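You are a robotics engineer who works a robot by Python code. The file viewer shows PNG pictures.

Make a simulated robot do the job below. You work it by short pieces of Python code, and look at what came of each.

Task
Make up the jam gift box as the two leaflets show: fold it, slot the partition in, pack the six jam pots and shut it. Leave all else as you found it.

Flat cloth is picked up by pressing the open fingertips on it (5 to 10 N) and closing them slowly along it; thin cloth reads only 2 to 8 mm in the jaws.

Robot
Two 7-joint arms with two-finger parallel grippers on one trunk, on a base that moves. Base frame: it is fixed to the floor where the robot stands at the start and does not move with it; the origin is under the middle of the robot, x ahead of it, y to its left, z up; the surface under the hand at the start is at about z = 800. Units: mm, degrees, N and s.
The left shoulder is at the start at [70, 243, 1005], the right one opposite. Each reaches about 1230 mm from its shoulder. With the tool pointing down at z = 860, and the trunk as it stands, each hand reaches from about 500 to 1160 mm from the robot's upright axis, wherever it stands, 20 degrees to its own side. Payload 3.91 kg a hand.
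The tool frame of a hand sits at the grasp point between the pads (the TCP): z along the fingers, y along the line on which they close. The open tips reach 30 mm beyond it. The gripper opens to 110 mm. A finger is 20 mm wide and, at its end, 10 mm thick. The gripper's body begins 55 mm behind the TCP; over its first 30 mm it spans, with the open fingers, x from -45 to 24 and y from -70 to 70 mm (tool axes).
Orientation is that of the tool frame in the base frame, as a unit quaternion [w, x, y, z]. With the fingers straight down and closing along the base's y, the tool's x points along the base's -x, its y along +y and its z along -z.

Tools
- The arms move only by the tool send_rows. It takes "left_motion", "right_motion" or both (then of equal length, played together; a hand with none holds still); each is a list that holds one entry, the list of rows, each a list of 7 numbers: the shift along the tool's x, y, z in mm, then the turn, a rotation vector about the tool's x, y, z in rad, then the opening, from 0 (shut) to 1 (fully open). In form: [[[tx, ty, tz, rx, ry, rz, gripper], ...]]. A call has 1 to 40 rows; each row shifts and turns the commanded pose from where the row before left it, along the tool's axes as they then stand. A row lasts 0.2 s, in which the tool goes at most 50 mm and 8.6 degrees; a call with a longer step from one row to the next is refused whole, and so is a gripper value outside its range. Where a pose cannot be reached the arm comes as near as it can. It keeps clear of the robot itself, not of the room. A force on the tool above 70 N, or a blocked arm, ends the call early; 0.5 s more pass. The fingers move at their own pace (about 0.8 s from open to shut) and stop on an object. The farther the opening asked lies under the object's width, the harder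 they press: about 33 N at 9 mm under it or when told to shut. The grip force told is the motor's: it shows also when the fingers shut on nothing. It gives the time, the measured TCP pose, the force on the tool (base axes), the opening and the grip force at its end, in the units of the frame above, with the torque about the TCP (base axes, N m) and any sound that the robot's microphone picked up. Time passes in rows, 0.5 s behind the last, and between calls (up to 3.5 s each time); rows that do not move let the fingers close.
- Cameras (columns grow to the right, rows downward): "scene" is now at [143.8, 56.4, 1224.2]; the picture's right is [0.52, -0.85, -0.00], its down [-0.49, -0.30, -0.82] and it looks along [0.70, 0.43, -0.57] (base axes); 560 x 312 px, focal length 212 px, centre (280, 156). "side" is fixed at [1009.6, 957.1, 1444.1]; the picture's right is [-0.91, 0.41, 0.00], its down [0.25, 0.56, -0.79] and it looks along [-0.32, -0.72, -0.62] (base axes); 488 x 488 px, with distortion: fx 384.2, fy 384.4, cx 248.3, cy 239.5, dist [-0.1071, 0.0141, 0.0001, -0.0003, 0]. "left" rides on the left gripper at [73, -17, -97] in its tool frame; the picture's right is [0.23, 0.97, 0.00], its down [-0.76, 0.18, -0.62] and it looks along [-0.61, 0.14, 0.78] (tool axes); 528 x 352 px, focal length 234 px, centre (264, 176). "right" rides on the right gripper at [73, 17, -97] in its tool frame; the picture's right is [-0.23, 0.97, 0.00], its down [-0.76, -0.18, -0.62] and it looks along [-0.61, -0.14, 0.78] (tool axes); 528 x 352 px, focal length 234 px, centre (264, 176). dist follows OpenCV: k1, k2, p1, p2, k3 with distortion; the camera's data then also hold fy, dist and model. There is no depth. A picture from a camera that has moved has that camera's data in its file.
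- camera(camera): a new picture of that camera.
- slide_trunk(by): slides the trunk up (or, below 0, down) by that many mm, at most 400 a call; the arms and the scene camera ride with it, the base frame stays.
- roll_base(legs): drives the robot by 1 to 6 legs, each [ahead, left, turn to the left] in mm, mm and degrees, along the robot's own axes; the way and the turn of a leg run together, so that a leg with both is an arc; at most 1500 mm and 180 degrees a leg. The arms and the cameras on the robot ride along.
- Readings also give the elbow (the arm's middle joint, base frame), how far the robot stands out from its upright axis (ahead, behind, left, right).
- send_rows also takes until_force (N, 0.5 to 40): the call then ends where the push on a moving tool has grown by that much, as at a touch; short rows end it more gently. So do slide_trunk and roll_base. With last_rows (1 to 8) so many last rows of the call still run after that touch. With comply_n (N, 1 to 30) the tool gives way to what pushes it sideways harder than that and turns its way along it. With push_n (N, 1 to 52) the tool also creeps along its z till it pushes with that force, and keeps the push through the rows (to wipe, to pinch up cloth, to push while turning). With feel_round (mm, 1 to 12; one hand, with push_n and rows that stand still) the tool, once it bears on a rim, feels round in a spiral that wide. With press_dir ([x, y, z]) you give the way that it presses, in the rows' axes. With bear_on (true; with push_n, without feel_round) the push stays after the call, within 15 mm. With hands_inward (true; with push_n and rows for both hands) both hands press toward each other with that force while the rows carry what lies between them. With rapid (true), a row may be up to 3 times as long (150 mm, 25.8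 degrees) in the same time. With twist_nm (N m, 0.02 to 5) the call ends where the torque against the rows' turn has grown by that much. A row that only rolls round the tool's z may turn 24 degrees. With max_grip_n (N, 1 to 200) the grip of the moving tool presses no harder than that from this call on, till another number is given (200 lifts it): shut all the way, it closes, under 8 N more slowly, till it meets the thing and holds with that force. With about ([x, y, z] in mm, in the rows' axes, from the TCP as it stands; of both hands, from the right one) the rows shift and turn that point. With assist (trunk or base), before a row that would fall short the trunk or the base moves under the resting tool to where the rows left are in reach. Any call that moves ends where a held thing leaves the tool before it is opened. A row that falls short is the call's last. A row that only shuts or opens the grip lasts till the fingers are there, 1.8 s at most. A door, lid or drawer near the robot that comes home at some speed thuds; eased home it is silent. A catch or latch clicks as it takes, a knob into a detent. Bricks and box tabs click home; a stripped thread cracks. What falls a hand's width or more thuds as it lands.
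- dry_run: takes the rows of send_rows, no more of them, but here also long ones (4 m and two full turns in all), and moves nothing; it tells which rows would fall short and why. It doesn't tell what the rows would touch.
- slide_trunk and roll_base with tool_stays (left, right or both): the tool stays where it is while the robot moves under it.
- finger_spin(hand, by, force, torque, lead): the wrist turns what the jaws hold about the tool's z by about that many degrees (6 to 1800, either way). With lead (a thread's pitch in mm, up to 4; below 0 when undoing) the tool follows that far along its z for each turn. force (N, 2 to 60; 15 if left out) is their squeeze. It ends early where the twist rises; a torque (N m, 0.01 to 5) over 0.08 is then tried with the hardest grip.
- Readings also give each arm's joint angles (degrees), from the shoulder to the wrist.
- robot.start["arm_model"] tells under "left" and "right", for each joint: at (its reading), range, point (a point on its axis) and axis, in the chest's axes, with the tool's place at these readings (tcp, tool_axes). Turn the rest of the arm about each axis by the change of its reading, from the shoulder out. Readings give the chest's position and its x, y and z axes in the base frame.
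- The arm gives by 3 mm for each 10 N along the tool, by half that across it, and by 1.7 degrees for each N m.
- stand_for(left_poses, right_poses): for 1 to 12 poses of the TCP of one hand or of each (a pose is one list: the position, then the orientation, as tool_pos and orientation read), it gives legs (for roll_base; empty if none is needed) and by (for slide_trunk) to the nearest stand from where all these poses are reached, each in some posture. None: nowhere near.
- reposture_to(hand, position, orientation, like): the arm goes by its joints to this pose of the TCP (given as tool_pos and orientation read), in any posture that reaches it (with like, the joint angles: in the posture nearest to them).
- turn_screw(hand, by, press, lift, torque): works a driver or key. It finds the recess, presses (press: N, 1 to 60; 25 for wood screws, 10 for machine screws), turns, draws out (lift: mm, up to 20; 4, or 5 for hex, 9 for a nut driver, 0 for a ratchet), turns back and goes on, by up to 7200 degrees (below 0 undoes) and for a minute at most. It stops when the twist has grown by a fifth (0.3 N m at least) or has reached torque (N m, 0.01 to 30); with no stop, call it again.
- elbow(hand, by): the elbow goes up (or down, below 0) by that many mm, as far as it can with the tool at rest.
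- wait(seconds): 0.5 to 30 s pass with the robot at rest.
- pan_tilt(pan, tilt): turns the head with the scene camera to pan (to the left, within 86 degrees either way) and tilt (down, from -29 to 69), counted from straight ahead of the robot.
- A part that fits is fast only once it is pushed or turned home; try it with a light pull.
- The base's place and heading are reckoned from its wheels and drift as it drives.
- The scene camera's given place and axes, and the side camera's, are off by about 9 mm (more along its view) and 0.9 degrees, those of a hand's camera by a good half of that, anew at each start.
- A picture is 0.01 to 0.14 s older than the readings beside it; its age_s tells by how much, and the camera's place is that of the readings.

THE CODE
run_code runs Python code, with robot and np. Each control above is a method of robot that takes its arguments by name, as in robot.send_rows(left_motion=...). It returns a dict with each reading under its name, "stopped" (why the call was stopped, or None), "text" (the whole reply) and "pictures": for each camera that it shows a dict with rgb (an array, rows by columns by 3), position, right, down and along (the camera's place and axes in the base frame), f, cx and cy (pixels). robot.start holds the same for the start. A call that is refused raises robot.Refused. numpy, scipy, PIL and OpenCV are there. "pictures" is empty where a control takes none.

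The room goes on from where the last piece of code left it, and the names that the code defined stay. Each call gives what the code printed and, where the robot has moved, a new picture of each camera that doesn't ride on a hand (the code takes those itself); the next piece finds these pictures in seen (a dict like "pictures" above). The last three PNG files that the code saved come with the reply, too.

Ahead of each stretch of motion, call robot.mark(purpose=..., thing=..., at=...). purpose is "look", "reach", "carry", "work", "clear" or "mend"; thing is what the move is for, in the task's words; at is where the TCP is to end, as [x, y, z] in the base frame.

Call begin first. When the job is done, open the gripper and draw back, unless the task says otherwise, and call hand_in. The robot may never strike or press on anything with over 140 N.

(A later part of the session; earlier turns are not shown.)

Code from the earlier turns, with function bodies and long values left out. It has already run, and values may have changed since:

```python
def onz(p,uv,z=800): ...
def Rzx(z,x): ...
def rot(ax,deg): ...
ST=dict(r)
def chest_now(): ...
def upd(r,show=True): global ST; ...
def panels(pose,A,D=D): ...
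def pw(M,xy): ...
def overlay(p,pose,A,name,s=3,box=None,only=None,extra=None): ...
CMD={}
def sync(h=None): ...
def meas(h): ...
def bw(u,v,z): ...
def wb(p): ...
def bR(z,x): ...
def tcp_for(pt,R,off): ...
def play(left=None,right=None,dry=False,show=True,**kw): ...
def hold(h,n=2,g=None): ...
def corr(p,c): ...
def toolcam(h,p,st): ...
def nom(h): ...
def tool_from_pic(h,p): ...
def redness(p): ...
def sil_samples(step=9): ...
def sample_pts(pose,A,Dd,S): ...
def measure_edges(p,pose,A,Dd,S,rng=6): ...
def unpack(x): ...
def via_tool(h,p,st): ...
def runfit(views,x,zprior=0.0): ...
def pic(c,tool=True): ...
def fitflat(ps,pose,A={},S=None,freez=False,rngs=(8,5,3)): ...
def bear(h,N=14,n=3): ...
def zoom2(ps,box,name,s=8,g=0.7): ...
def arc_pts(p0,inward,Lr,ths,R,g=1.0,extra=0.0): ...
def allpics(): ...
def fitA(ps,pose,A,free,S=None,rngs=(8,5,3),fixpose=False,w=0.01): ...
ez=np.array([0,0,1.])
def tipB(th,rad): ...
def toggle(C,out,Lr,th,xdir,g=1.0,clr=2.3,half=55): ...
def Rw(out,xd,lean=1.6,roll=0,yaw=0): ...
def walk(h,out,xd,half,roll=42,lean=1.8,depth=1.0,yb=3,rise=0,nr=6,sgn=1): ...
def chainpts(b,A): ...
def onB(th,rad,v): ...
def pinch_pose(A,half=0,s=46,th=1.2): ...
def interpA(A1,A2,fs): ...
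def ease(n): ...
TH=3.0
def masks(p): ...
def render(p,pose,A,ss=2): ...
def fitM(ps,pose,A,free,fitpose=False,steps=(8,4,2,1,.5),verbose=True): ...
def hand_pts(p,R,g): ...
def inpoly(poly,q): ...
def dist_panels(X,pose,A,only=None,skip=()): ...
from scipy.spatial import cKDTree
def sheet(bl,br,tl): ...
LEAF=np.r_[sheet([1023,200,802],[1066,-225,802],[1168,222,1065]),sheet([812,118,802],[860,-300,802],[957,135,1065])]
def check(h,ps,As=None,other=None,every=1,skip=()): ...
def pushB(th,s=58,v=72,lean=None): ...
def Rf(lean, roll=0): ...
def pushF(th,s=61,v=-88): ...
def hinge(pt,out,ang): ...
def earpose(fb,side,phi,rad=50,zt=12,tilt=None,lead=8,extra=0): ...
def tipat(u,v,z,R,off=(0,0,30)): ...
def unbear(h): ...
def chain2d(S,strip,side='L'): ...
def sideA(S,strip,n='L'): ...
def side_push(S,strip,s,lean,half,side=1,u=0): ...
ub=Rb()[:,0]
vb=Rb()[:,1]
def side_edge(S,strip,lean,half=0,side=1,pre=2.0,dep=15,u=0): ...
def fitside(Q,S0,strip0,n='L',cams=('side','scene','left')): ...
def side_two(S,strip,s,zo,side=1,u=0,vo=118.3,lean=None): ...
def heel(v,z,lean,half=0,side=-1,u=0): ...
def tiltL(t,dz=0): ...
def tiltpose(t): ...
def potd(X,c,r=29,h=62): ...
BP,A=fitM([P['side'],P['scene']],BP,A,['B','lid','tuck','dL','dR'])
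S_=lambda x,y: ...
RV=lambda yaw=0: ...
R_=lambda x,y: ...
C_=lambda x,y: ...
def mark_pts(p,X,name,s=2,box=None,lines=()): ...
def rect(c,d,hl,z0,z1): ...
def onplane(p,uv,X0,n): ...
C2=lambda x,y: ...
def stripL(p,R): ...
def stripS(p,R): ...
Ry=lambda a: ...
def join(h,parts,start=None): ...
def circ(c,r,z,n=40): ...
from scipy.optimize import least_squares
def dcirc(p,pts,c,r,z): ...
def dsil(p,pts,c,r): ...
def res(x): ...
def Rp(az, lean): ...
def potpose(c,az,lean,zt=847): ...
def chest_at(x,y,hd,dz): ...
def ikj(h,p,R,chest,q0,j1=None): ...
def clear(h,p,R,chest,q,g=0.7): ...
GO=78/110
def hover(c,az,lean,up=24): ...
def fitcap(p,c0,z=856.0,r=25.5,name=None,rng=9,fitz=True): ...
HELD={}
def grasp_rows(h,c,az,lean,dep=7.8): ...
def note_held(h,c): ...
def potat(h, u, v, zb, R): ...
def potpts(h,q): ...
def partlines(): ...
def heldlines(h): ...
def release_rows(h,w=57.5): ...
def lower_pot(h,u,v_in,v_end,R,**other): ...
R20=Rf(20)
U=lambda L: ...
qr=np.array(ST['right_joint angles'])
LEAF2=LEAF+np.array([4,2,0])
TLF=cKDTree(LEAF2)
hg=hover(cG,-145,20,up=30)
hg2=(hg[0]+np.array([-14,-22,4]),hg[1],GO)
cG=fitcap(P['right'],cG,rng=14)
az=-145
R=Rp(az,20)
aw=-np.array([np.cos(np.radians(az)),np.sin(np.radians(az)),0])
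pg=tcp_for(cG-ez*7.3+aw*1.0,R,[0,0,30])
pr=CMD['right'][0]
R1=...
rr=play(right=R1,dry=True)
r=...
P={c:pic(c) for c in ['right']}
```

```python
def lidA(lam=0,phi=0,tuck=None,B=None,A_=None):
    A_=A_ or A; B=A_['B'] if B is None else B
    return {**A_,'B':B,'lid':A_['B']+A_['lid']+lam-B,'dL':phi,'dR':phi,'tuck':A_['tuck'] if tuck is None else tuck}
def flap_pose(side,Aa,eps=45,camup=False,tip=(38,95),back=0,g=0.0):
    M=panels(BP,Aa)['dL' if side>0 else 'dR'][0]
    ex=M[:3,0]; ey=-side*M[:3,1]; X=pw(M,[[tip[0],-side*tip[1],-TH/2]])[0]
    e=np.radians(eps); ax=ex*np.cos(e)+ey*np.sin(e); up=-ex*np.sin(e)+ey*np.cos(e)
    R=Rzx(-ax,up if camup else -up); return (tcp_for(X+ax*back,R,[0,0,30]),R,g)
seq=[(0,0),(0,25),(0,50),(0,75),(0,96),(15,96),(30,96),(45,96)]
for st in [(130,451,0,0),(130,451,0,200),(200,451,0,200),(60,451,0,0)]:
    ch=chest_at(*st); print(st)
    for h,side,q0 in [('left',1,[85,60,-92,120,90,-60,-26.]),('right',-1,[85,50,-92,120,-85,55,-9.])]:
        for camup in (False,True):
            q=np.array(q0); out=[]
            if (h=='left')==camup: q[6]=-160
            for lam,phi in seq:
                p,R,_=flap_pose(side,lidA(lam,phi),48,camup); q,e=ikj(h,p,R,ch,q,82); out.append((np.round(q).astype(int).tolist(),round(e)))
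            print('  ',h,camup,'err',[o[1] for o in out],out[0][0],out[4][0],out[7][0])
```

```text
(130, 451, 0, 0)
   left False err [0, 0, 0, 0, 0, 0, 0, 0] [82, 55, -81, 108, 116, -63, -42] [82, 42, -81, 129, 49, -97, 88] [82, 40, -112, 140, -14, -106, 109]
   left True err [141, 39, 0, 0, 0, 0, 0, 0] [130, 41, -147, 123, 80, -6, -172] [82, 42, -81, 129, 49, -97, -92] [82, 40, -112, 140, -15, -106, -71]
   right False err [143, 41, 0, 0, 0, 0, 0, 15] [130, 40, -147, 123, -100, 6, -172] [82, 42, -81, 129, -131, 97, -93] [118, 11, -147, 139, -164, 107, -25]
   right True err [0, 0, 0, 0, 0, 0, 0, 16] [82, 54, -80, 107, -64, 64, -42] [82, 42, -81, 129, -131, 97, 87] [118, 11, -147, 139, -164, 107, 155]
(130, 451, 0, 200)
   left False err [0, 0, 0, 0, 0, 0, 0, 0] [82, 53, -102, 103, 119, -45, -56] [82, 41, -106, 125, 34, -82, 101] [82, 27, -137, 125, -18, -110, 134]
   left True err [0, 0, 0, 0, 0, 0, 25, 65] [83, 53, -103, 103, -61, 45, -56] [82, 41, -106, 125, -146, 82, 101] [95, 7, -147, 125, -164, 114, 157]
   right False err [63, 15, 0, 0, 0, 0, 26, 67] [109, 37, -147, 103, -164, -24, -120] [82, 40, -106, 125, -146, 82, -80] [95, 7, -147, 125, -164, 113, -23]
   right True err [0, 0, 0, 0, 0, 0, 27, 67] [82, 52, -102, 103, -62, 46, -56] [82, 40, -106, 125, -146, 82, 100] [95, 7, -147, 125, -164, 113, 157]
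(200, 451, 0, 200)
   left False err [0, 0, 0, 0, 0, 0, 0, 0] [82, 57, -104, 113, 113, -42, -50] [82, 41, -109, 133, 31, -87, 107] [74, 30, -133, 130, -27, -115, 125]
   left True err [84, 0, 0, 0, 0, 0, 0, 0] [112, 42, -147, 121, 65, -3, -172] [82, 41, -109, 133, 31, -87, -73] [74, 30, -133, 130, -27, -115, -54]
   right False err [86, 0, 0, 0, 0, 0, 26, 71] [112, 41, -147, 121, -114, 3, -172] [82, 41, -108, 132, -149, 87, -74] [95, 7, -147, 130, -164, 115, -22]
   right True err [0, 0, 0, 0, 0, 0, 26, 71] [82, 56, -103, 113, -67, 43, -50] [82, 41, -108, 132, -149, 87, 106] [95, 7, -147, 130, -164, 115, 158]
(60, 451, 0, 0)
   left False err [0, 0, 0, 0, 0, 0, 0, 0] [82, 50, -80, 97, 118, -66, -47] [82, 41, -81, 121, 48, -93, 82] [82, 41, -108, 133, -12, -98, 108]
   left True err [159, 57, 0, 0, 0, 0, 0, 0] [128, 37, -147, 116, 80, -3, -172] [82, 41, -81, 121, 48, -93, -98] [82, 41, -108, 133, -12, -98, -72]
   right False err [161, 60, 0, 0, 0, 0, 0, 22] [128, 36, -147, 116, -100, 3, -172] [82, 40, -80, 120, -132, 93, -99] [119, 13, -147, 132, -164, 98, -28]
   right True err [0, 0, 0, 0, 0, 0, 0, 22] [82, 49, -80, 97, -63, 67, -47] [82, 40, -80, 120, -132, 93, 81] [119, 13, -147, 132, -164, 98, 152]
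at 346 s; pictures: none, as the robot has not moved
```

```python
for st in [(100,451,0,200),(100,400,0,200),(60,451,0,200)]:
    ch=chest_at(*st)
    for j1 in (60,70,82):
        q=np.array([85,60,-92,120,90,-60,-26.]); out=[]
        for lam,phi in seq:
            p,R,_=flap_pose(1,lidA(lam,phi),50,False); q,e=ikj('left',p,R,ch,q,j1); out.append((np.round(q).astype(int).tolist(),round(e)))
        print(st,j1,[o[1] for o in out],out[0][0],out[7][0])
pt,Rt=meas('right'); c=fitcap(P['right'],pt+Rt@HELD['right'],z=(pt+Rt@HELD['right'])[2],rng=4); print(Rt.T@(c-pt))
robot.mark(purpose='carry',thing='green jam pot',at=potat('right',36,-66,0,R20).tolist())
r=upd(robot.roll_base(legs=[[-164,600,0]])); sync(); print(ST['robot x, y, heading'])
P={c:pic(c) for c in ['scene','side','right','left']}
overlay(P['scene'],BP,A,'sc.png',6,box=(185,135,325,255),only=['base','F','lid','tuck','dL','dR']); overlay(P['left'],BP,A,'l.png',2,only=['base','F','lid','tuck','dL','dR'])
```

```text
(100, 451, 0, 200) 60 [0, 0, 0, 0, 0, 0, 0, 0] [60, 49, -71, 99, 103, -62, -50] [60, 40, -108, 123, -31, -95, 111]
(100, 451, 0, 200) 70 [0, 0, 0, 0, 0, 0, 0, 0] [70, 51, -85, 99, 109, -55, -52] [70, 36, -120, 123, -26, -99, 119]
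(100, 451, 0, 200) 82 [0, 0, 0, 0, 0, 0, 0, 0] [82, 50, -101, 99, 118, -48, -56] [82, 29, -134, 123, -17, -104, 132]
(100, 400, 0, 200) 60 [0, 0, 0, 0, 0, 0, 0, 0] [60, 53, -71, 99, 106, -63, -54] [60, 46, -108, 124, -32, -91, 112]
(100, 400, 0, 200) 70 [0, 0, 0, 0, 0, 0, 0, 0] [70, 54, -85, 99, 112, -57, -57] [70, 42, -120, 124, -28, -95, 120]
(100, 400, 0, 200) 82 [0, 0, 0, 0, 0, 0, 0, 0] [82, 54, -101, 99, 121, -50, -61] [82, 35, -135, 124, -21, -100, 131]
(60, 451, 0, 200) 60 [0, 0, 0, 0, 0, 0, 0, 0] [60, 46, -69, 93, 103, -65, -52] [60, 39, -105, 119, -29, -90, 110]
(60, 451, 0, 200) 70 [0, 0, 0, 0, 0, 0, 0, 0] [70, 48, -84, 93, 111, -58, -55] [70, 36, -117, 119, -24, -94, 119]
(60, 451, 0, 200) 82 [0, 0, 0, 0, 0, 0, 0, 0] [82, 47, -100, 93, 121, -50, -59] [82, 30, -132, 119, -16, -99, 131]
cap [ 802.5 -441.1 1037. ] 48 inl 44
[-0.65 -0.32 23.09]
t=349.9 stop=None
 l: p=[598.8, 661.6, 1089.4] F=[-0.5, 1.2, -0.6] M=[-0.05, -0.01, -0.02] o=32.5 g=0.0 q=[80, 60, -89, 141, 75, -88, 81]
 r: p=[629.7, 167.4, 1058.7] F=[0.0, 0.1, -1.3] M=[-0.03, 0.01, -0.03] o=52.1 g=33.0 q=[75, 72, -90, 142, -124, 78, -107]
[95.1, 444.4, 0.8]
at 350 s; pictures: scene, side, sc.png, l.png
```

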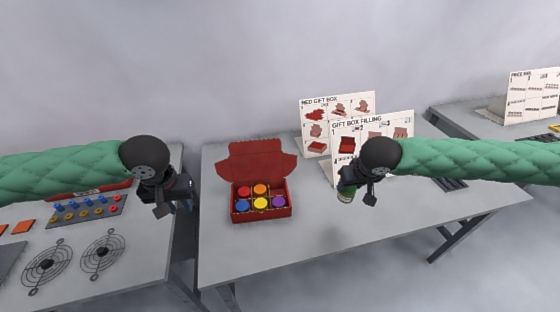

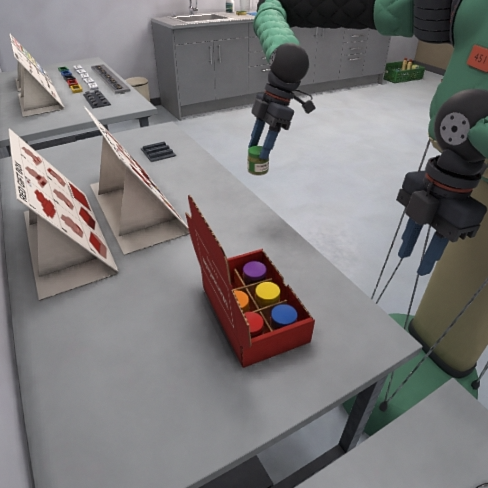

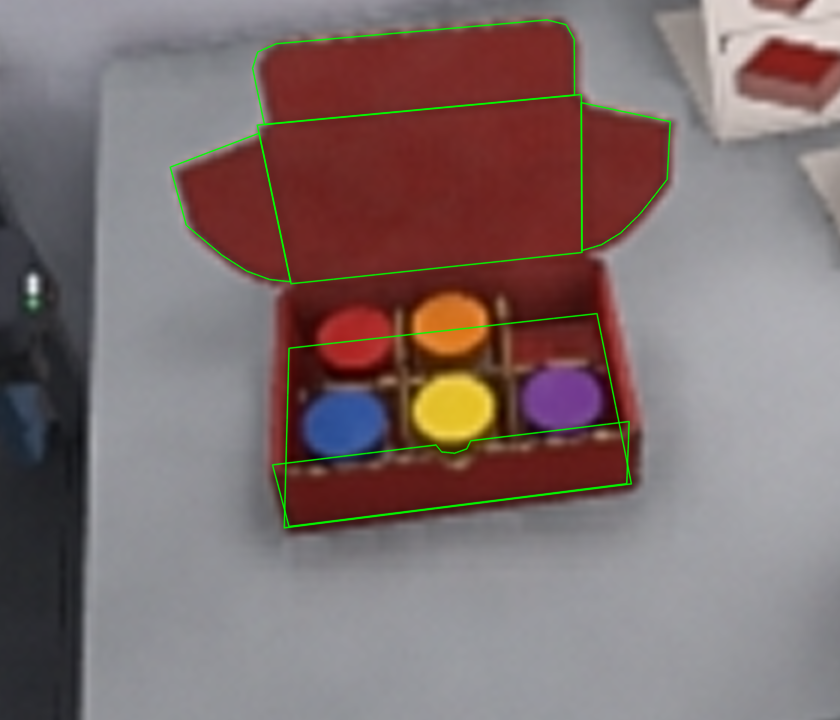

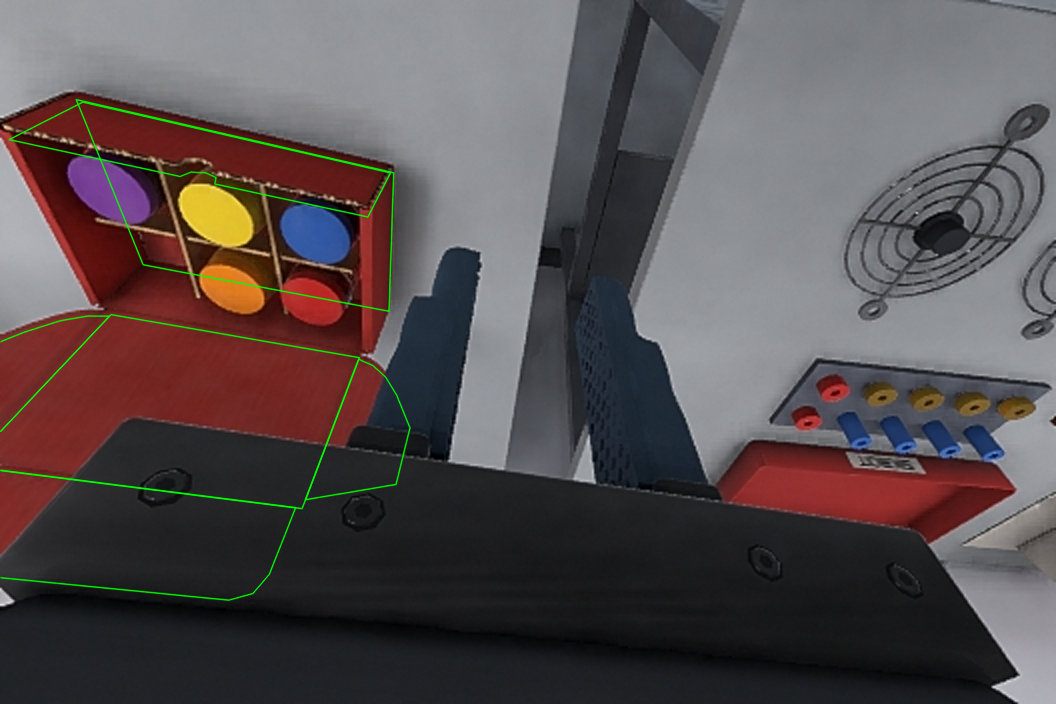

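```python
HELD['right']=np.array([-0.8,0,22.4])
KN=dict(yellow=(-32.4,2.7),blue=(-33.9,68.7),purple=(-35,-64.2),red=(35.3,67.3),orange=(35,0))
def refit_box(p,names,rng=8):
    global BP
    src=[];dst=[]
    for n in names:
        c=fitcap(p,bw(*KN[n],0),z=858.5,fitz=False,rng=rng); src.append(KN[n]); dst.append(c[:2])
    src=np.array(src);dst=np.array(dst)
    s=least_squares(lambda x:np.r_[(src@rot(ez,x[2])[:2,:2].T+x[:2]-dst).ravel(),0.7*(x[2]-BP[3])],[BP[0],BP[1],BP[3]],loss='soft_l1'); print(s.x,np.round(s.fun,1)); BP=[s.x[0],s.x[1],803.0,s.x[2]]
refit_box(P['left'],KN); R20=Rf(20)
CMD['right']=(CMD['right'][0],CMD['right'][1],0.0); A.update(dL=0,dR=3,F=90)
R1=join('right',[([(potat('right',-30,-170,130,R20),R20,0),(potat('right',25,-82,88,R20),R20,0),(potat('right',35,-70,77,R20),R20,0)],150,30)])
pre=flap_pose(1,lidA(),50,False,back=60,g=40/110)
L1=join('left',[([((760,700,1075),rot(ez,0)@Rp(125,28),40/110),pre],150,35)])
print(len(R1),len(L1)); check('left',L1,other=R1,every=3); check('right',R1,other=L1,every=4); rr=play(left=L1,right=R1,dry=True)
```

```text
cap [740.8 450.3 858.5] 38 inl 26
cap [744.3 524.6 858.5] 42 inl 15
cap [742.2 379.8 858.5] 34 inl 13
cap [808.2 513.9 858.5] 45 inl 35
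cap [811.5 448.7 858.5] 40 inl 28
[775.96 447.68   0.65] [ 2.8 -0.3 -3.  -8.6 -0.5  3.3  2.3  1.5 -0.6 -0.6  0.1]
11 15
0 [-166  222  286] fing (221, 'rL') body (253, 'tuck') cam (347, 'rL') arm (315, 'tuck') hands 352 leaf 574 zmin 258 q [80, 62, -89, 140, 74, -86, 75] 
3 [-111  245  284] fing (207, 'dL') body (231, 'tuck') cam (330, 'tuck') arm (304, 'tuck') hands 323 leaf 585 zmin 253 q [79, 66, -89, 135, 72, -75, 49] 
6 [-55 252 278] fing (157, 'dL') body (207, 'tuck') cam (290, 'dL') arm (287, 'tuck') hands 283 leaf 574 zmin 248 q [78, 67, -89, 129, 74, -64, 23] 
9 [  2 251 269] fing (111, 'dL') body (181, 'tuck') cam (245, 'dL') arm (265, 'tuck') hands 225 leaf 558 zmin 240 q [77, 65, -88, 120, 85, -55, -7] 
12 [ 59 222 246] fing (55, 'dL') body (137, 'tuck') cam (185, 'dL') arm (223, 'tuck') hands 192 leaf 505 zmin 217 q [73, 58, -84, 107, 103, -56, -39] 
14 [ 88 200 231] fing (34, 'dL') body (112, 'tuck') cam (155, 'dL') arm (196, 'dL') hands 176 leaf 467 zmin 202 q [70, 53, -82, 99, 111, -59, -54] 
0 [-138 -270  252] fing (218, 'SR') body (249, 'tuck') cam (310, 'SR') arm (323, 'tuck') hands 352 leaf 246 zmin 223 q [74, 69, -90, 140, -124, 79, -106] 
4 [ -56 -192  216] fing (119, 'dR') body (143, 'tuck') cam (224, 'rR') arm (210, 'tuck') hands 311 leaf 196 zmin 187 q [73, 55, -91, 129, -126, 80, -103] 
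8 [   4 -100  175] fing (58, 'dR') body (59, 'tuck') cam (160, 'F') arm (117, 'tuck') hands 247 leaf 202 zmin 146 q [72, 42, -92, 118, -128, 80, -100] 
10 [ 27 -70 153] fing (35, 'lid') body (36, 'tuck') cam (133, 'rR') arm (86, 'tuck') hands 210 leaf 209 zmin 124 q [71, 38, -92, 113, -129, 79, -100] 
every row is in reach
at 350 s; pictures: scene, side
```

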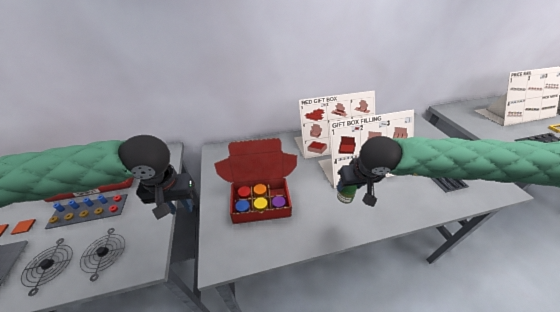

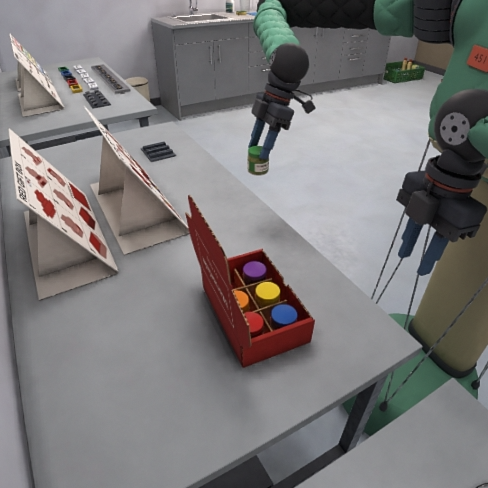

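```python
R1=join('right',[([(potat('right',-30,-170,132,R20),R20,0),(potat('right',25,-82,92,R20),R20,0),(potat('right',34,-70,80,R20),R20,0)],125,30)])
robot.mark(purpose='carry',thing='green jam pot',at=potat('right',36,-66,0,R20).tolist())
r=play(left=L1,right=R1)
P={c:pic(c) for c in ['scene','side','right','left']}
mark_pts(P['right'],[],'r.png',2,lines=partlines()+heldlines('right')); overlay(P['left'],BP,A,'l.png',2,only=['base','F','lid','tuck','dL','dR','SL','rL'])
for n in ['orange','red','yellow','purple']:
    try: print(n,wb(fitcap(P['right'],bw(*KN[n],0),z=858.5,fitz=False,rng=6)))
    except Exception as e: print(n,e)
```

```text
t=354.1 stop=None
 l: p=[862.3, 647.1, 1034.0] F=[0.0, 0.3, -0.6] M=[0.02, -0.02, -0.01] o=39.8 g=0.0 q=[72, 54, -83, 101, 111, -59, -53]
 r: p=[803.0, 376.0, 958.6] F=[0.6, -0.4, -2.4] M=[0.02, 0.0, -0.02] o=52.1 g=33.0 q=[72, 39, -92, 115, -129, 80, -100]
  > left joints allow a turn about the tool's z of: [120.0, -260.0]
  > right joints allow a turn about the tool's z of: [310.0, -100.0]
   left err [ 0.8 -2.   0.1] 0.3 box [ 88.6 198.4 231. ]
   right err [ 0.7 -2.  -0.7] 0.3 box [ 26.2 -72.  155.6]
cap [812.7 447.7 858.5] 42 inl 39
orange [36.69 -0.44 55.5 ]
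cap [809.5 513.2 858.5] 34 inl 31
red [34.32 65.14 55.5 ]
cap [743.5 450.  858.5] 0 inl 0
yellow [-32.4   2.7  55.5]
cap [741.7 383.1 858.5] 0 inl 0
purple [-35.  -64.2  55.5]
at 354 s; pictures: scene, side, r.png, l.png
```

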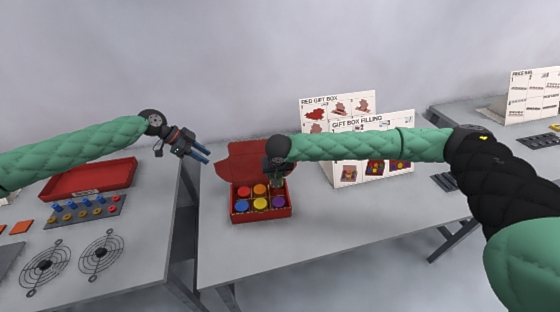

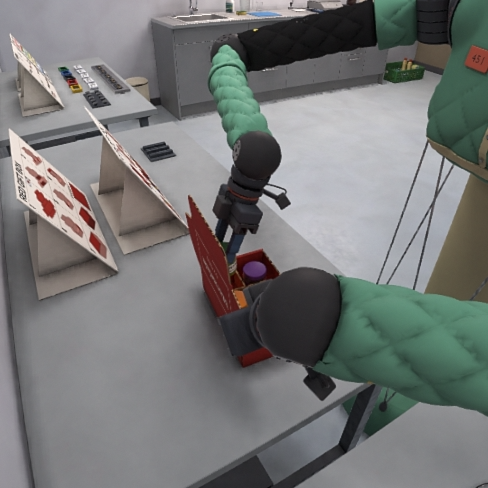

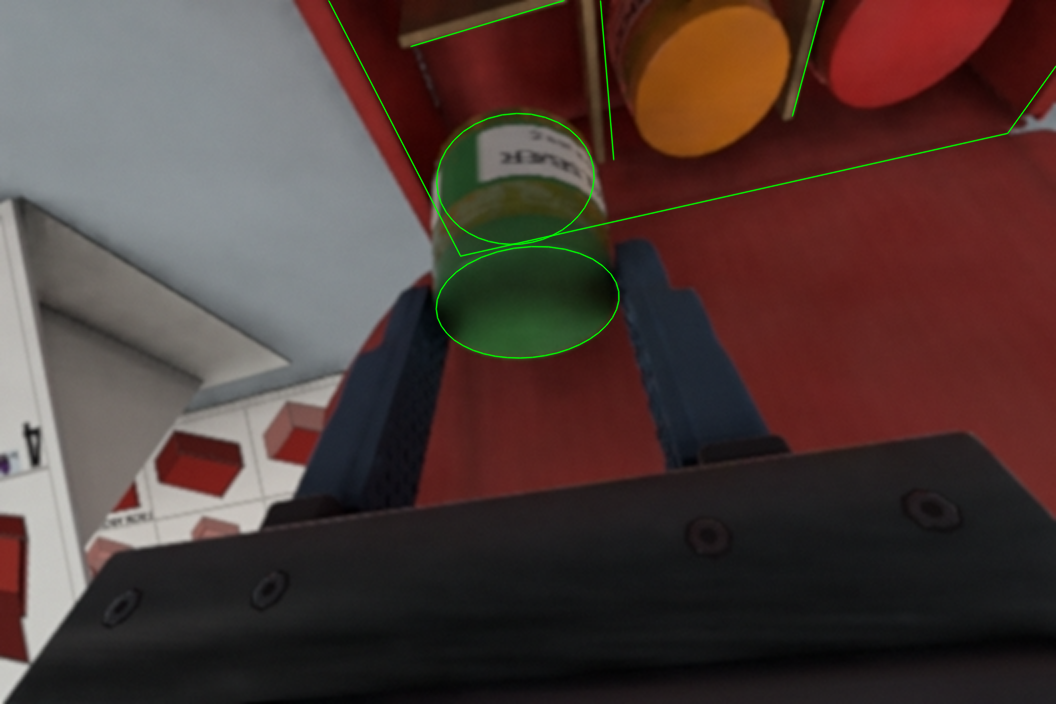

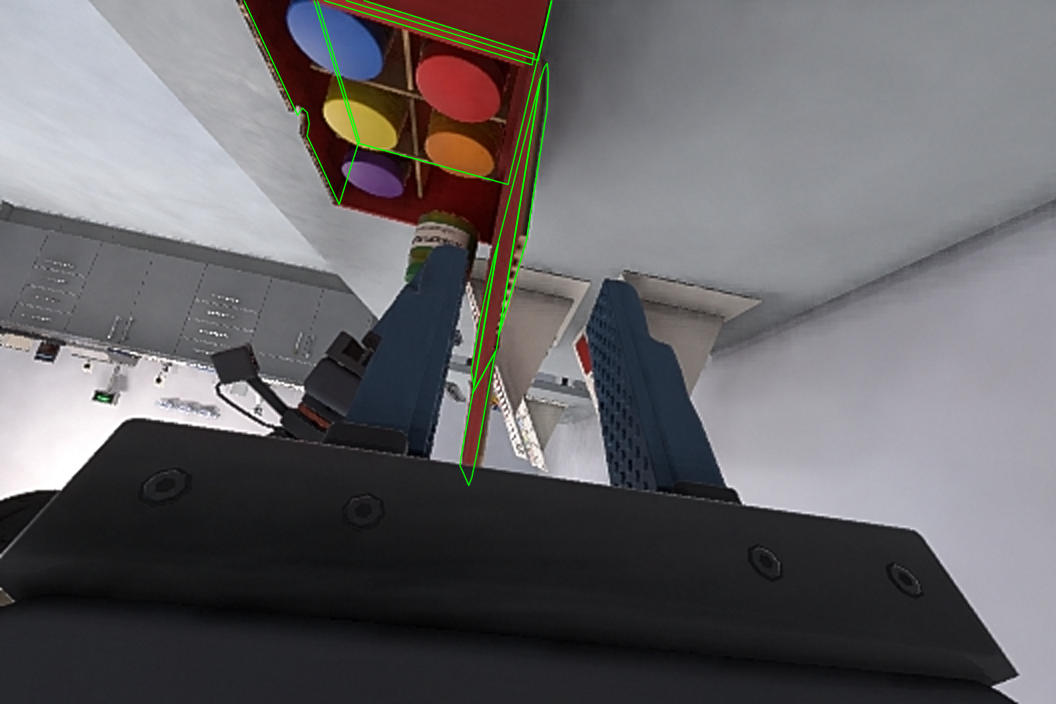

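```python
p=P['right']
a=wb(onz(p,(601/2,158/2),848)); b=wb(onz(p,(586/2,2/2),848)); w=wb(onz(p,(322/2,2/2),872.5)); w2=wb(onz(p,(428/2,198/2),872.5)); l=wb(onz(p,(470/2,22/2),848)); print(a,b,w,w2,l)
vs=(a[1]+b[1])/2; vw=(w[1]+w2[1])/2; vend=((vs-1.5-27)+(vw+38.3))/2; vin=(vs-1.5+vw)/2; uu=l[0]+35.5; print(vend,vin,uu)
robot.mark(purpose='carry',thing='green jam pot',at=potat('right',uu,vend,0,R20).tolist())
r=lower_pot('right',uu,vin,vend,R20)
P={c:pic(c) for c in ['right','left']}
mark_pts(P['right'],[],'r.png',2,lines=partlines()+heldlines('right')); overlay(P['left'],BP,A,'l.png',2,only=['base','F','lid','tuck','dL','dR','SL','rL'])
```

```text
[ 60.54 -39.39  45.  ] [  2.65 -38.73  45.  ] [ -25.55 -107.65   69.5 ] [  40.35 -106.77   69.5 ] [ -1.36 -75.52  45.  ]
-68.23484774933259 -73.8848477493326 34.141080067489455
t=357.3 stop=stopped in row 3 (right hand): the force on the tool changed by as much as was asked; the commanded pose now lies on the row's line, as far along as the tool got
 l: p=[862.7, 645.6, 1032.9] F=[-0.5, 0.0, -0.3] M=[0.01, -0.01, 0.05] o=39.8 g=0.0 q=[72, 53, -83, 101, 111, -59, -53]
 r: p=[803.4, 379.7, 880.7] F=[0.0, 0.1, -1.0] M=[0.03, 0.01, 0.01] o=52.1 g=33.0 q=[67, 37, -94, 111, -134, 76, -99]
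  > right joints allow a turn about the tool's z of: [310.0, -100.0]
  > stopped in row 3 (right hand): the force on the tool changed by as much as was asked; the commanded pose now lies on the row's line, as far along as the tool got
   right err [0. 0. 0.] 0.0 box [ 26.7 -68.3  77.7]
pot bottom at [ 34.9 -68.3   1.3]
at 357 s; pictures: scene, side, r.png, l.png
```

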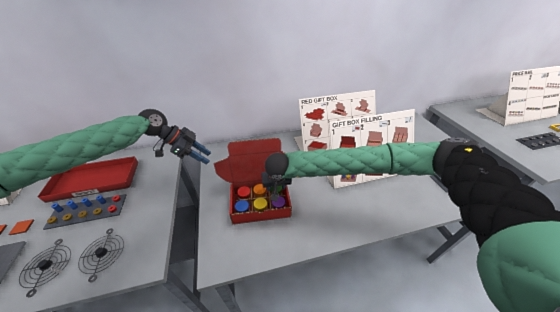

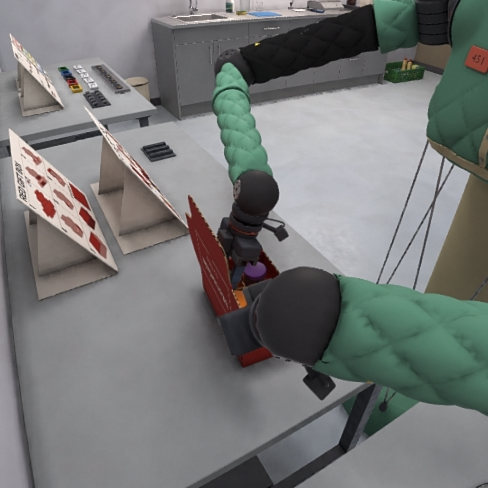

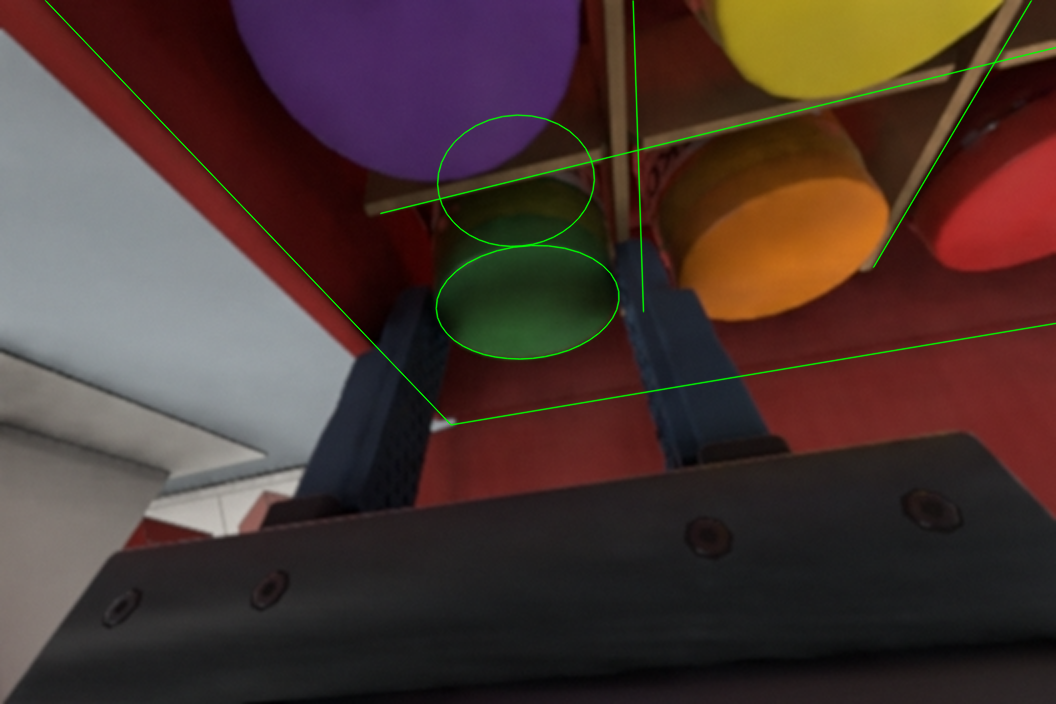

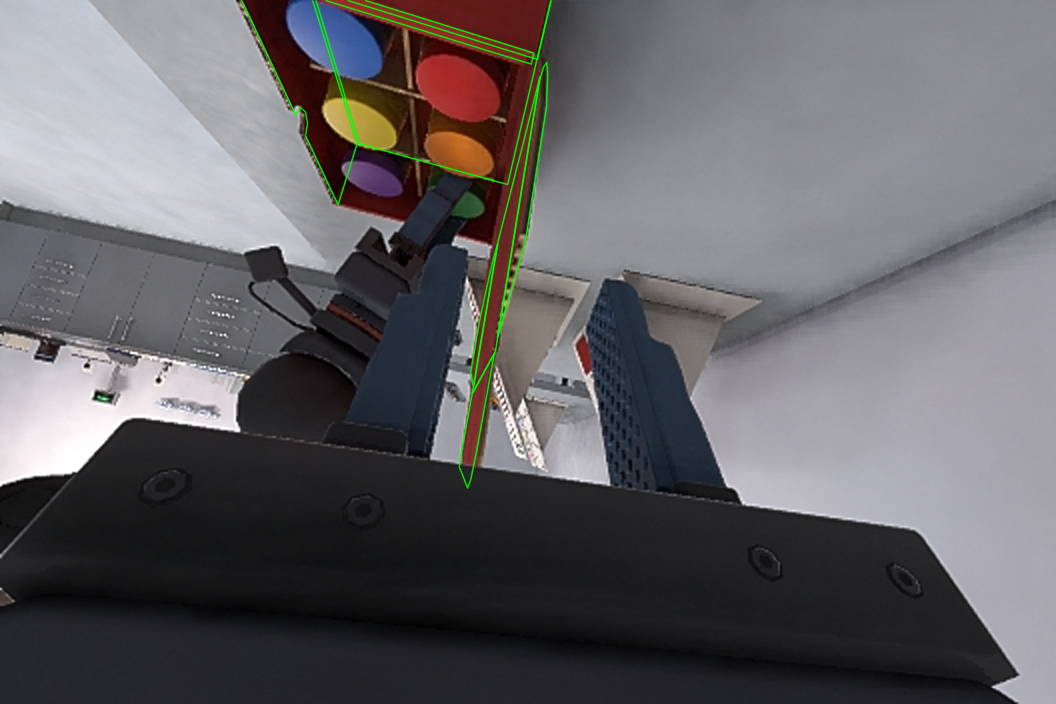

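```python
BP[1]-=0.7
def tipcorners(half=0):
    # closed or part-open fingertips, heel rounded
    return np.array([[x,s*y,z] for x in (-10,10) for s in (-1,1) for y,z in ((half,30),(half+6.5,30),(half+8.8,28.6),(half+9.7,26))])
def push_pose(panel,Aa,xy,R,gap=0.0,half=0):
    M=panels(BP,Aa)[panel][0]; X=pw(M,[[xy[0],xy[1],-TH]])[0]; n=-M[:3,2]
    C=tipcorners(half)@R.T; c=R@np.array([0,0,30.]); d=((C-c)@n).min()
    return (X-c+n*(gap-d),R,half/55)
RT=bR([0,0,-1],[0,1,0])
Mt=panels(BP,A)['tuck'][0]; print(np.round(Mt,2))
VT=30*np.sign(Mt[:3,1]@vb)   # 30 mm left of the middle, near the holding hand
TK=[push_pose('tuck',lidA(tuck=t),(s,VT),RT) for t,s in [(5,44),(20,44),(40,44),(60,44),(80,43),(95,42),(109,41)]]
R0_,st=release_rows('right',56.5); pr=st[0]
t0=push_pose('tuck',lidA(),(44,VT),RT,gap=9)
R1=R0_+join('right',[([(pr+ez*30,None,None)],85,30),([(tipat(15,-60,170,Rp(160,14)),Rp(160,14),0.25),(tipat(28,-25,275,Rp(125,6)),Rp(125,6),0.0),(tipat(62,5,303,Rp(102,2)),Rp(102,2),0),(t0[0]+ez*36+ub*2,RT,0),t0],130,38)],start=st)
print(len(R1))
sync('left'); gL=flap_pose(1,lidA(),50,False,g=24/110)
L1=hold('left',len(R1)-10)+join('left',[([flap_pose(1,lidA(),50,False,back=25,g=36/110),gL],55,30)]); L1+=[(gL[0],gL[1],0.0)]*3
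check('right',R1,other=L1,every=2); check('right',TK,[lidA(tuck=t) for t in (5,20,40,60,80,95,109)],other=[gL]); check('left',[gL],other=[t0])
rr=play(left=L1,right=R1,dry=True)
```

```text
[[   0.03   -0.01   -1.    861.34]
 [   0.      1.     -0.01  447.95]
 [   1.      0.      0.03 1015.8 ]
 [   0.      0.      0.      1.  ]]
20
0 [ 27 -68  78] fing (0, 'rR') body (32, 'lid') cam (62, 'F') arm (71, 'tuck') hands 176 leaf 197 zmin 49 q [67, 37, -95, 109, -133, 75, -100] 
2 [ 27 -68  85] fing (2, 'iR') body (32, 'lid') cam (68, 'F') arm (72, 'tuck') hands 175 leaf 199 zmin 56 q [68, 37, -94, 110, -133, 76, -100] 
4 [ 25 -67 123] fing (24, 'rR') body (33, 'lid') cam (107, 'F') arm (74, 'tuck') hands 171 leaf 207 zmin 94 q [69, 37, -92, 112, -130, 80, -97] 
6 [ 11 -61 175] fing (46, 'lid') body (43, 'tuck') cam (142, 'tuck') arm (98, 'tuck') hands 167 leaf 235 zmin 146 q [71, 36, -89, 114, -124, 88, -86] 
8 [  9 -52 224] fing (51, 'lid') body (36, 'tuck') cam (130, 'tuck') arm (125, 'tuck') hands 163 leaf 257 zmin 195 q [73, 35, -85, 114, -117, 95, -74] 
10 [ 17 -37 273] fing (48, 'tuck') body (58, 'tuck') cam (124, 'tuck') arm (156, 'tuck') hands 167 leaf 263 zmin 244 q [74, 32, -80, 112, -111, 100, -61] 
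12 [ 28 -21 308] fing (45, 'tuck') body (87, 'tuck') cam (131, 'tuck') arm (178, 'tuck') hands 155 leaf 264 zmin 279 q [75, 30, -77, 108, -105, 103, -47] 
14 [ 49  -3 330] fing (36, 'tuck') body (108, 'tuck') cam (140, 'tuck') arm (186, 'tuck') hands 143 leaf 259 zmin 302 q [75, 27, -74, 104, -103, 104, -34] 
16 [ 91  21 330] fing (25, 'tuck') body (109, 'tuck') cam (140, 'tuck') arm (172, 'tuck') hands 127 leaf 244 zmin 302 q [75, 23, -73, 97, -103, 103, -26] 
18 [110  30 302] fing (10, 'tuck') body (83, 'tuck') cam (114, 'tuck') arm (145, 'tuck') hands 111 leaf 228 zmin 275 q [73, 22, -73, 93, -105, 101, -23] 
19 [109  30 286] fing (4, 'tuck') body (66, 'tuck') cam (97, 'tuck') arm (132, 'tuck') hands 100 leaf 223 zmin 259 q [73, 22, -74, 93, -106, 100, -23] 
0 [ 96  30 287] fing (0, 'tuck') body (67, 'tuck') cam (98, 'tuck') arm (136, 'tuck') hands 101 leaf 228 zmin 260 q [73, 23, -75, 95, -105, 99, -21] 
1 [ 83  30 288] fing (0, 'tuck') body (70, 'tuck') cam (101, 'tuck') arm (137, 'tuck') hands 102 leaf 232 zmin 260 q [73, 23, -75, 97, -105, 100, -20] 
2 [ 67  30 283] fing (0, 'tuck') body (74, 'tuck') cam (105, 'tuck') arm (140, 'tuck') hands 98 leaf 235 zmin 255 q [72, 24, -75, 99, -105, 100, -18] 
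3 [ 53  30 271] fing (0, 'tuck') body (78, 'tuck') cam (109, 'tuck') arm (145, 'tuck') hands 89 leaf 235 zmin 244 q [71, 25, -76, 101, -106, 99, -17] 
4 [ 46  30 255] fing (0, 'tuck') body (82, 'tuck') cam (113, 'tuck') arm (150, 'tuck') hands 78 leaf 233 zmin 228 q [70, 25, -76, 102, -107, 99, -16] 
5 [ 45  30 243] fing (0, 'tuck') body (84, 'tuck') cam (115, 'tuck') arm (155, 'tuck') hands 70 leaf 230 zmin 216 q [70, 25, -77, 102, -107, 98, -17] 
6 [ 47  30 235] fing (0, 'tuck') body (75, 'tuck') cam (107, 'tuck') arm (161, 'tuck') hands 65 leaf 227 zmin 207 q [69, 25, -77, 101, -108, 97, -17] 
0 [ 85 162 185] fing (10, 'dL') body (54, 'dL') cam (101, 'dL') arm (136, 'dL') hands 100 leaf 429 zmin 157 q [69, 50, -85, 99, 108, -55, -52] 
every row is in reach
at 357 s; pictures: scene, side
```

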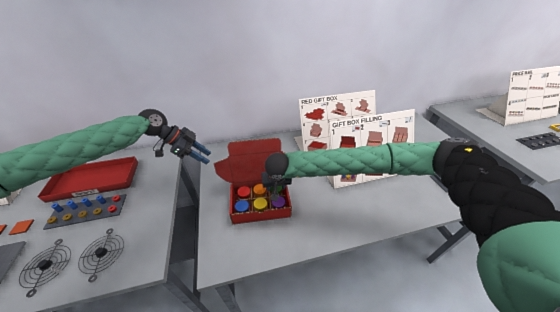

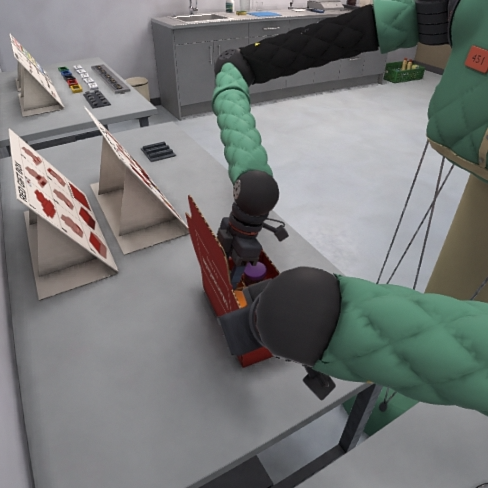

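```python
t0=push_pose('tuck',lidA(),(44,VT),RT,gap=11)
R1=R0_+join('right',[([(pr+ez*30,None,None)],85,30),([(tipat(15,-60,170,Rp(160,14)),Rp(160,14),0.25),(tipat(28,-25,275,Rp(125,6)),Rp(125,6),0.0),(tipat(62,5,303,Rp(102,2)),Rp(102,2),0),(t0[0]+ez*38+ub*1,RT,0)],130,38),([t0],80,30)],start=st)
L1=hold('left',len(R1)-10)+join('left',[([flap_pose(1,lidA(),50,False,back=25,g=36/110),gL],55,30)]); L1+=[(gL[0],gL[1],0.0)]*3
robot.mark(purpose='reach',thing='front flap and left flap of the lid',at=t0[0].tolist())
r=play(left=L1,right=R1,max_grip_n=22)
P={c:pic(c) for c in ['scene','side','right','left']}
overlay(P['right'],BP,A,'r.png',2,only=['F','lid','tuck','dL','dR']); overlay(P['left'],BP,A,'l.png',2,only=['F','lid','tuck','dL','dR','rL']); overlay(P['scene'],BP,A,'sc.png',6,box=(185,110,325,235),only=['F','lid','tuck','dL','dR'])
```

```text
t=363.3 stop=None
 l: p=[859.7, 608.9, 990.7] F=[0.1, -3.0, 2.4] M=[-0.17, 0.22, -0.08] o=2.2 g=20.7 q=[70, 50, -85, 100, 108, -55, -51]
 r: p=[885.0, 478.8, 1089.0] F=[-0.2, 0.1, 0.8] M=[0.03, -0.02, -0.02] o=0.2 g=0.1 q=[78, 24, -80, 95, -101, 95, -21]
  > left joints allow a turn about the tool's z of: [120.0, -260.0]
  > right joints allow a turn about the tool's z of: [200.0, -150.0]
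   left err [ 0.2 -0.9  2.7] 0.3 box [ 85.6 161.  187.7]
   right err [-1.4  0.6  0.1] 0.4 box [109.4  30.6 286. ]
at 363 s; pictures: scene, side, r.png, l.png, sc.png
```

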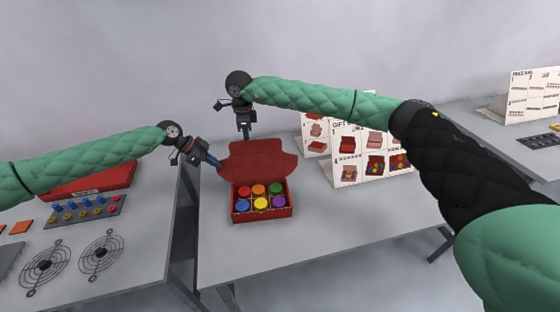

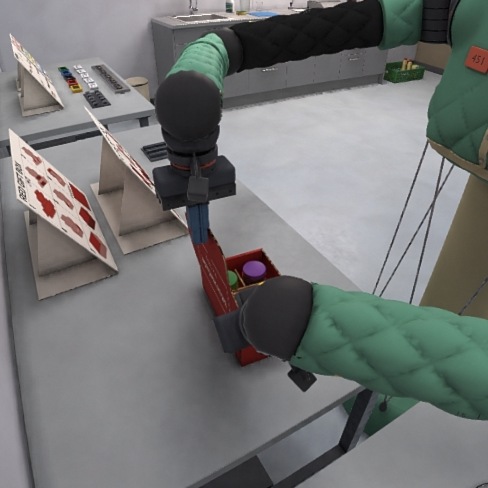

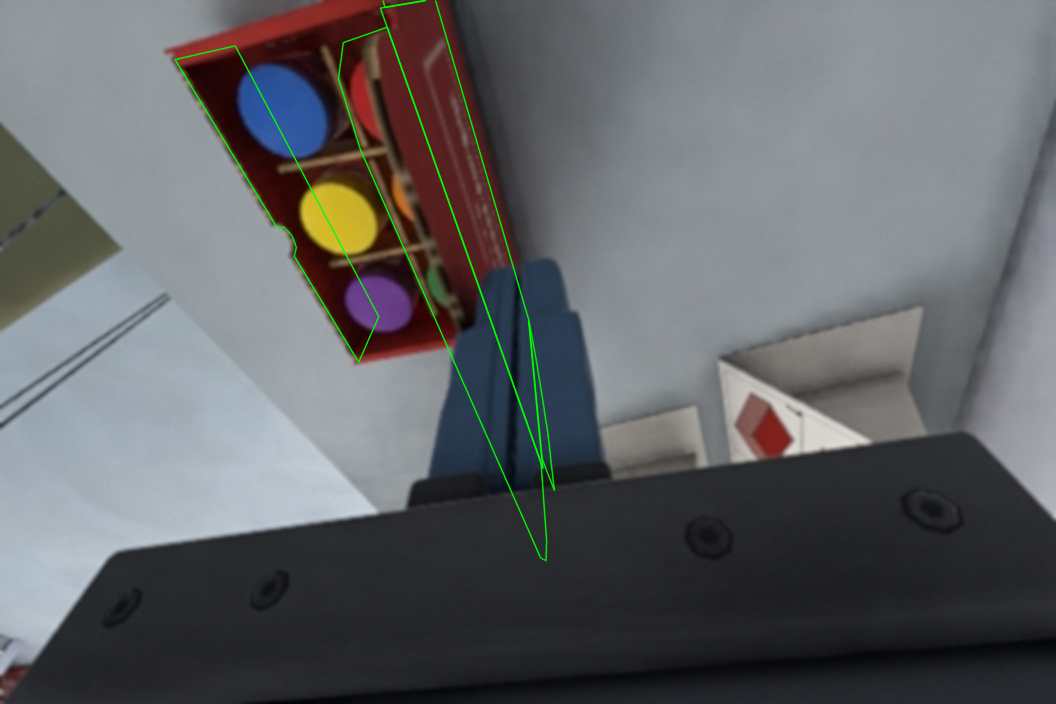

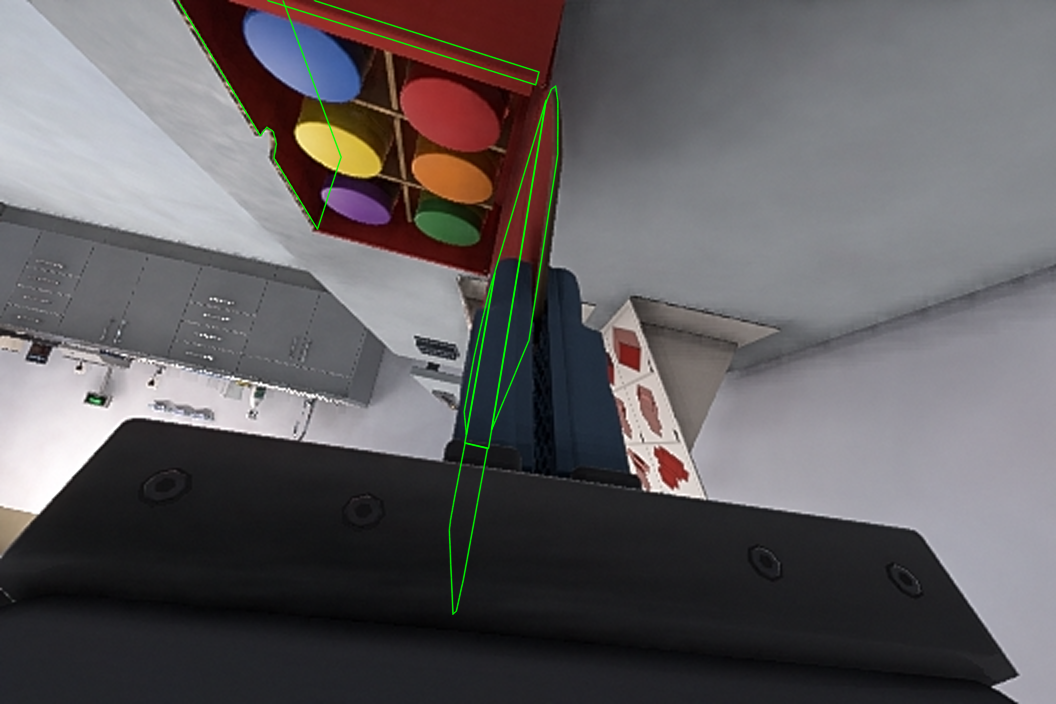

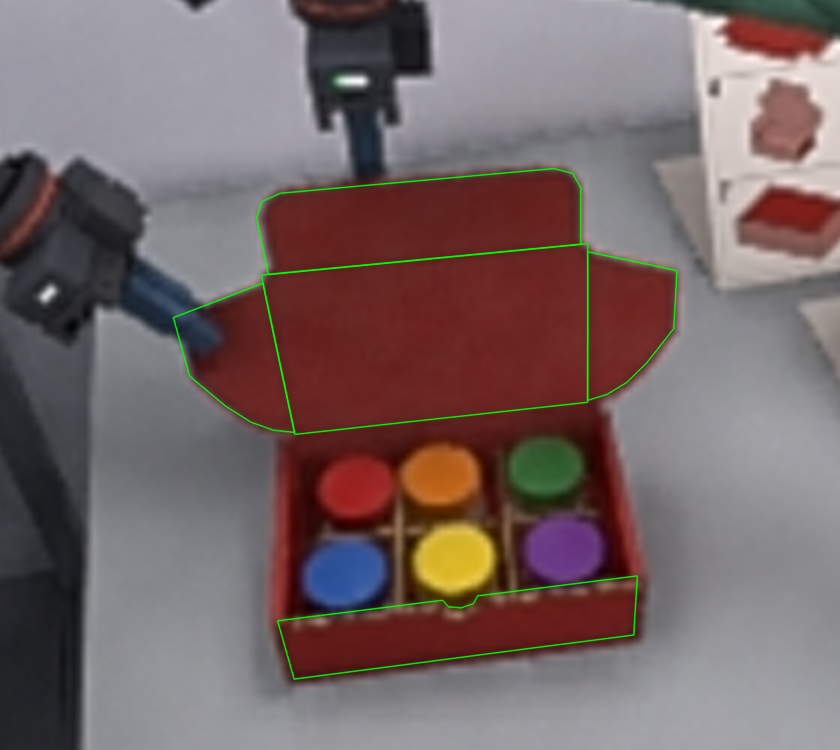

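```python
R1=join('right',[(TK,55,30)]); print(len(R1))
robot.mark(purpose='work',thing='front flap of the lid',at=R1[-1][0].tolist())
r=play(right=R1)
P={c:pic(c) for c in ['scene','side','right','left']}
A1=lidA(tuck=109)
overlay(P['right'],BP,A1,'r.png',2,only=['F','lid','tuck','dL','dR']); overlay(P['side'],BP,A1,'s.png',4,box=(150,130,350,380),only=['F','lid','tuck','dL','dR']); overlay(P['scene'],BP,A1,'sc.png',6,box=(185,110,325,235),only=['F','lid','tuck','dL','dR'])
```

```text
11
t=365.9 stop=None
 l: p=[858.6, 609.4, 989.5] F=[-3.0, -2.1, 2.9] M=[-0.02, -0.04, -0.19] o=2.6 g=18.3 q=[70, 50, -85, 100, 108, -55, -52]
 r: p=[820.1, 477.6, 1042.0] F=[3.1, 1.3, 7.7] M=[0.0, -0.12, -0.03] o=0.6 g=1.2 q=[74, 26, -82, 103, -104, 93, -15]
  > right joints allow a turn about the tool's z of: [190.0, -150.0]
   right err [-2.1  0.1  4.4] 0.8 box [ 44.5  30.1 239. ]
at 366 s; pictures: scene, side, r.png, s.png, sc.png
```

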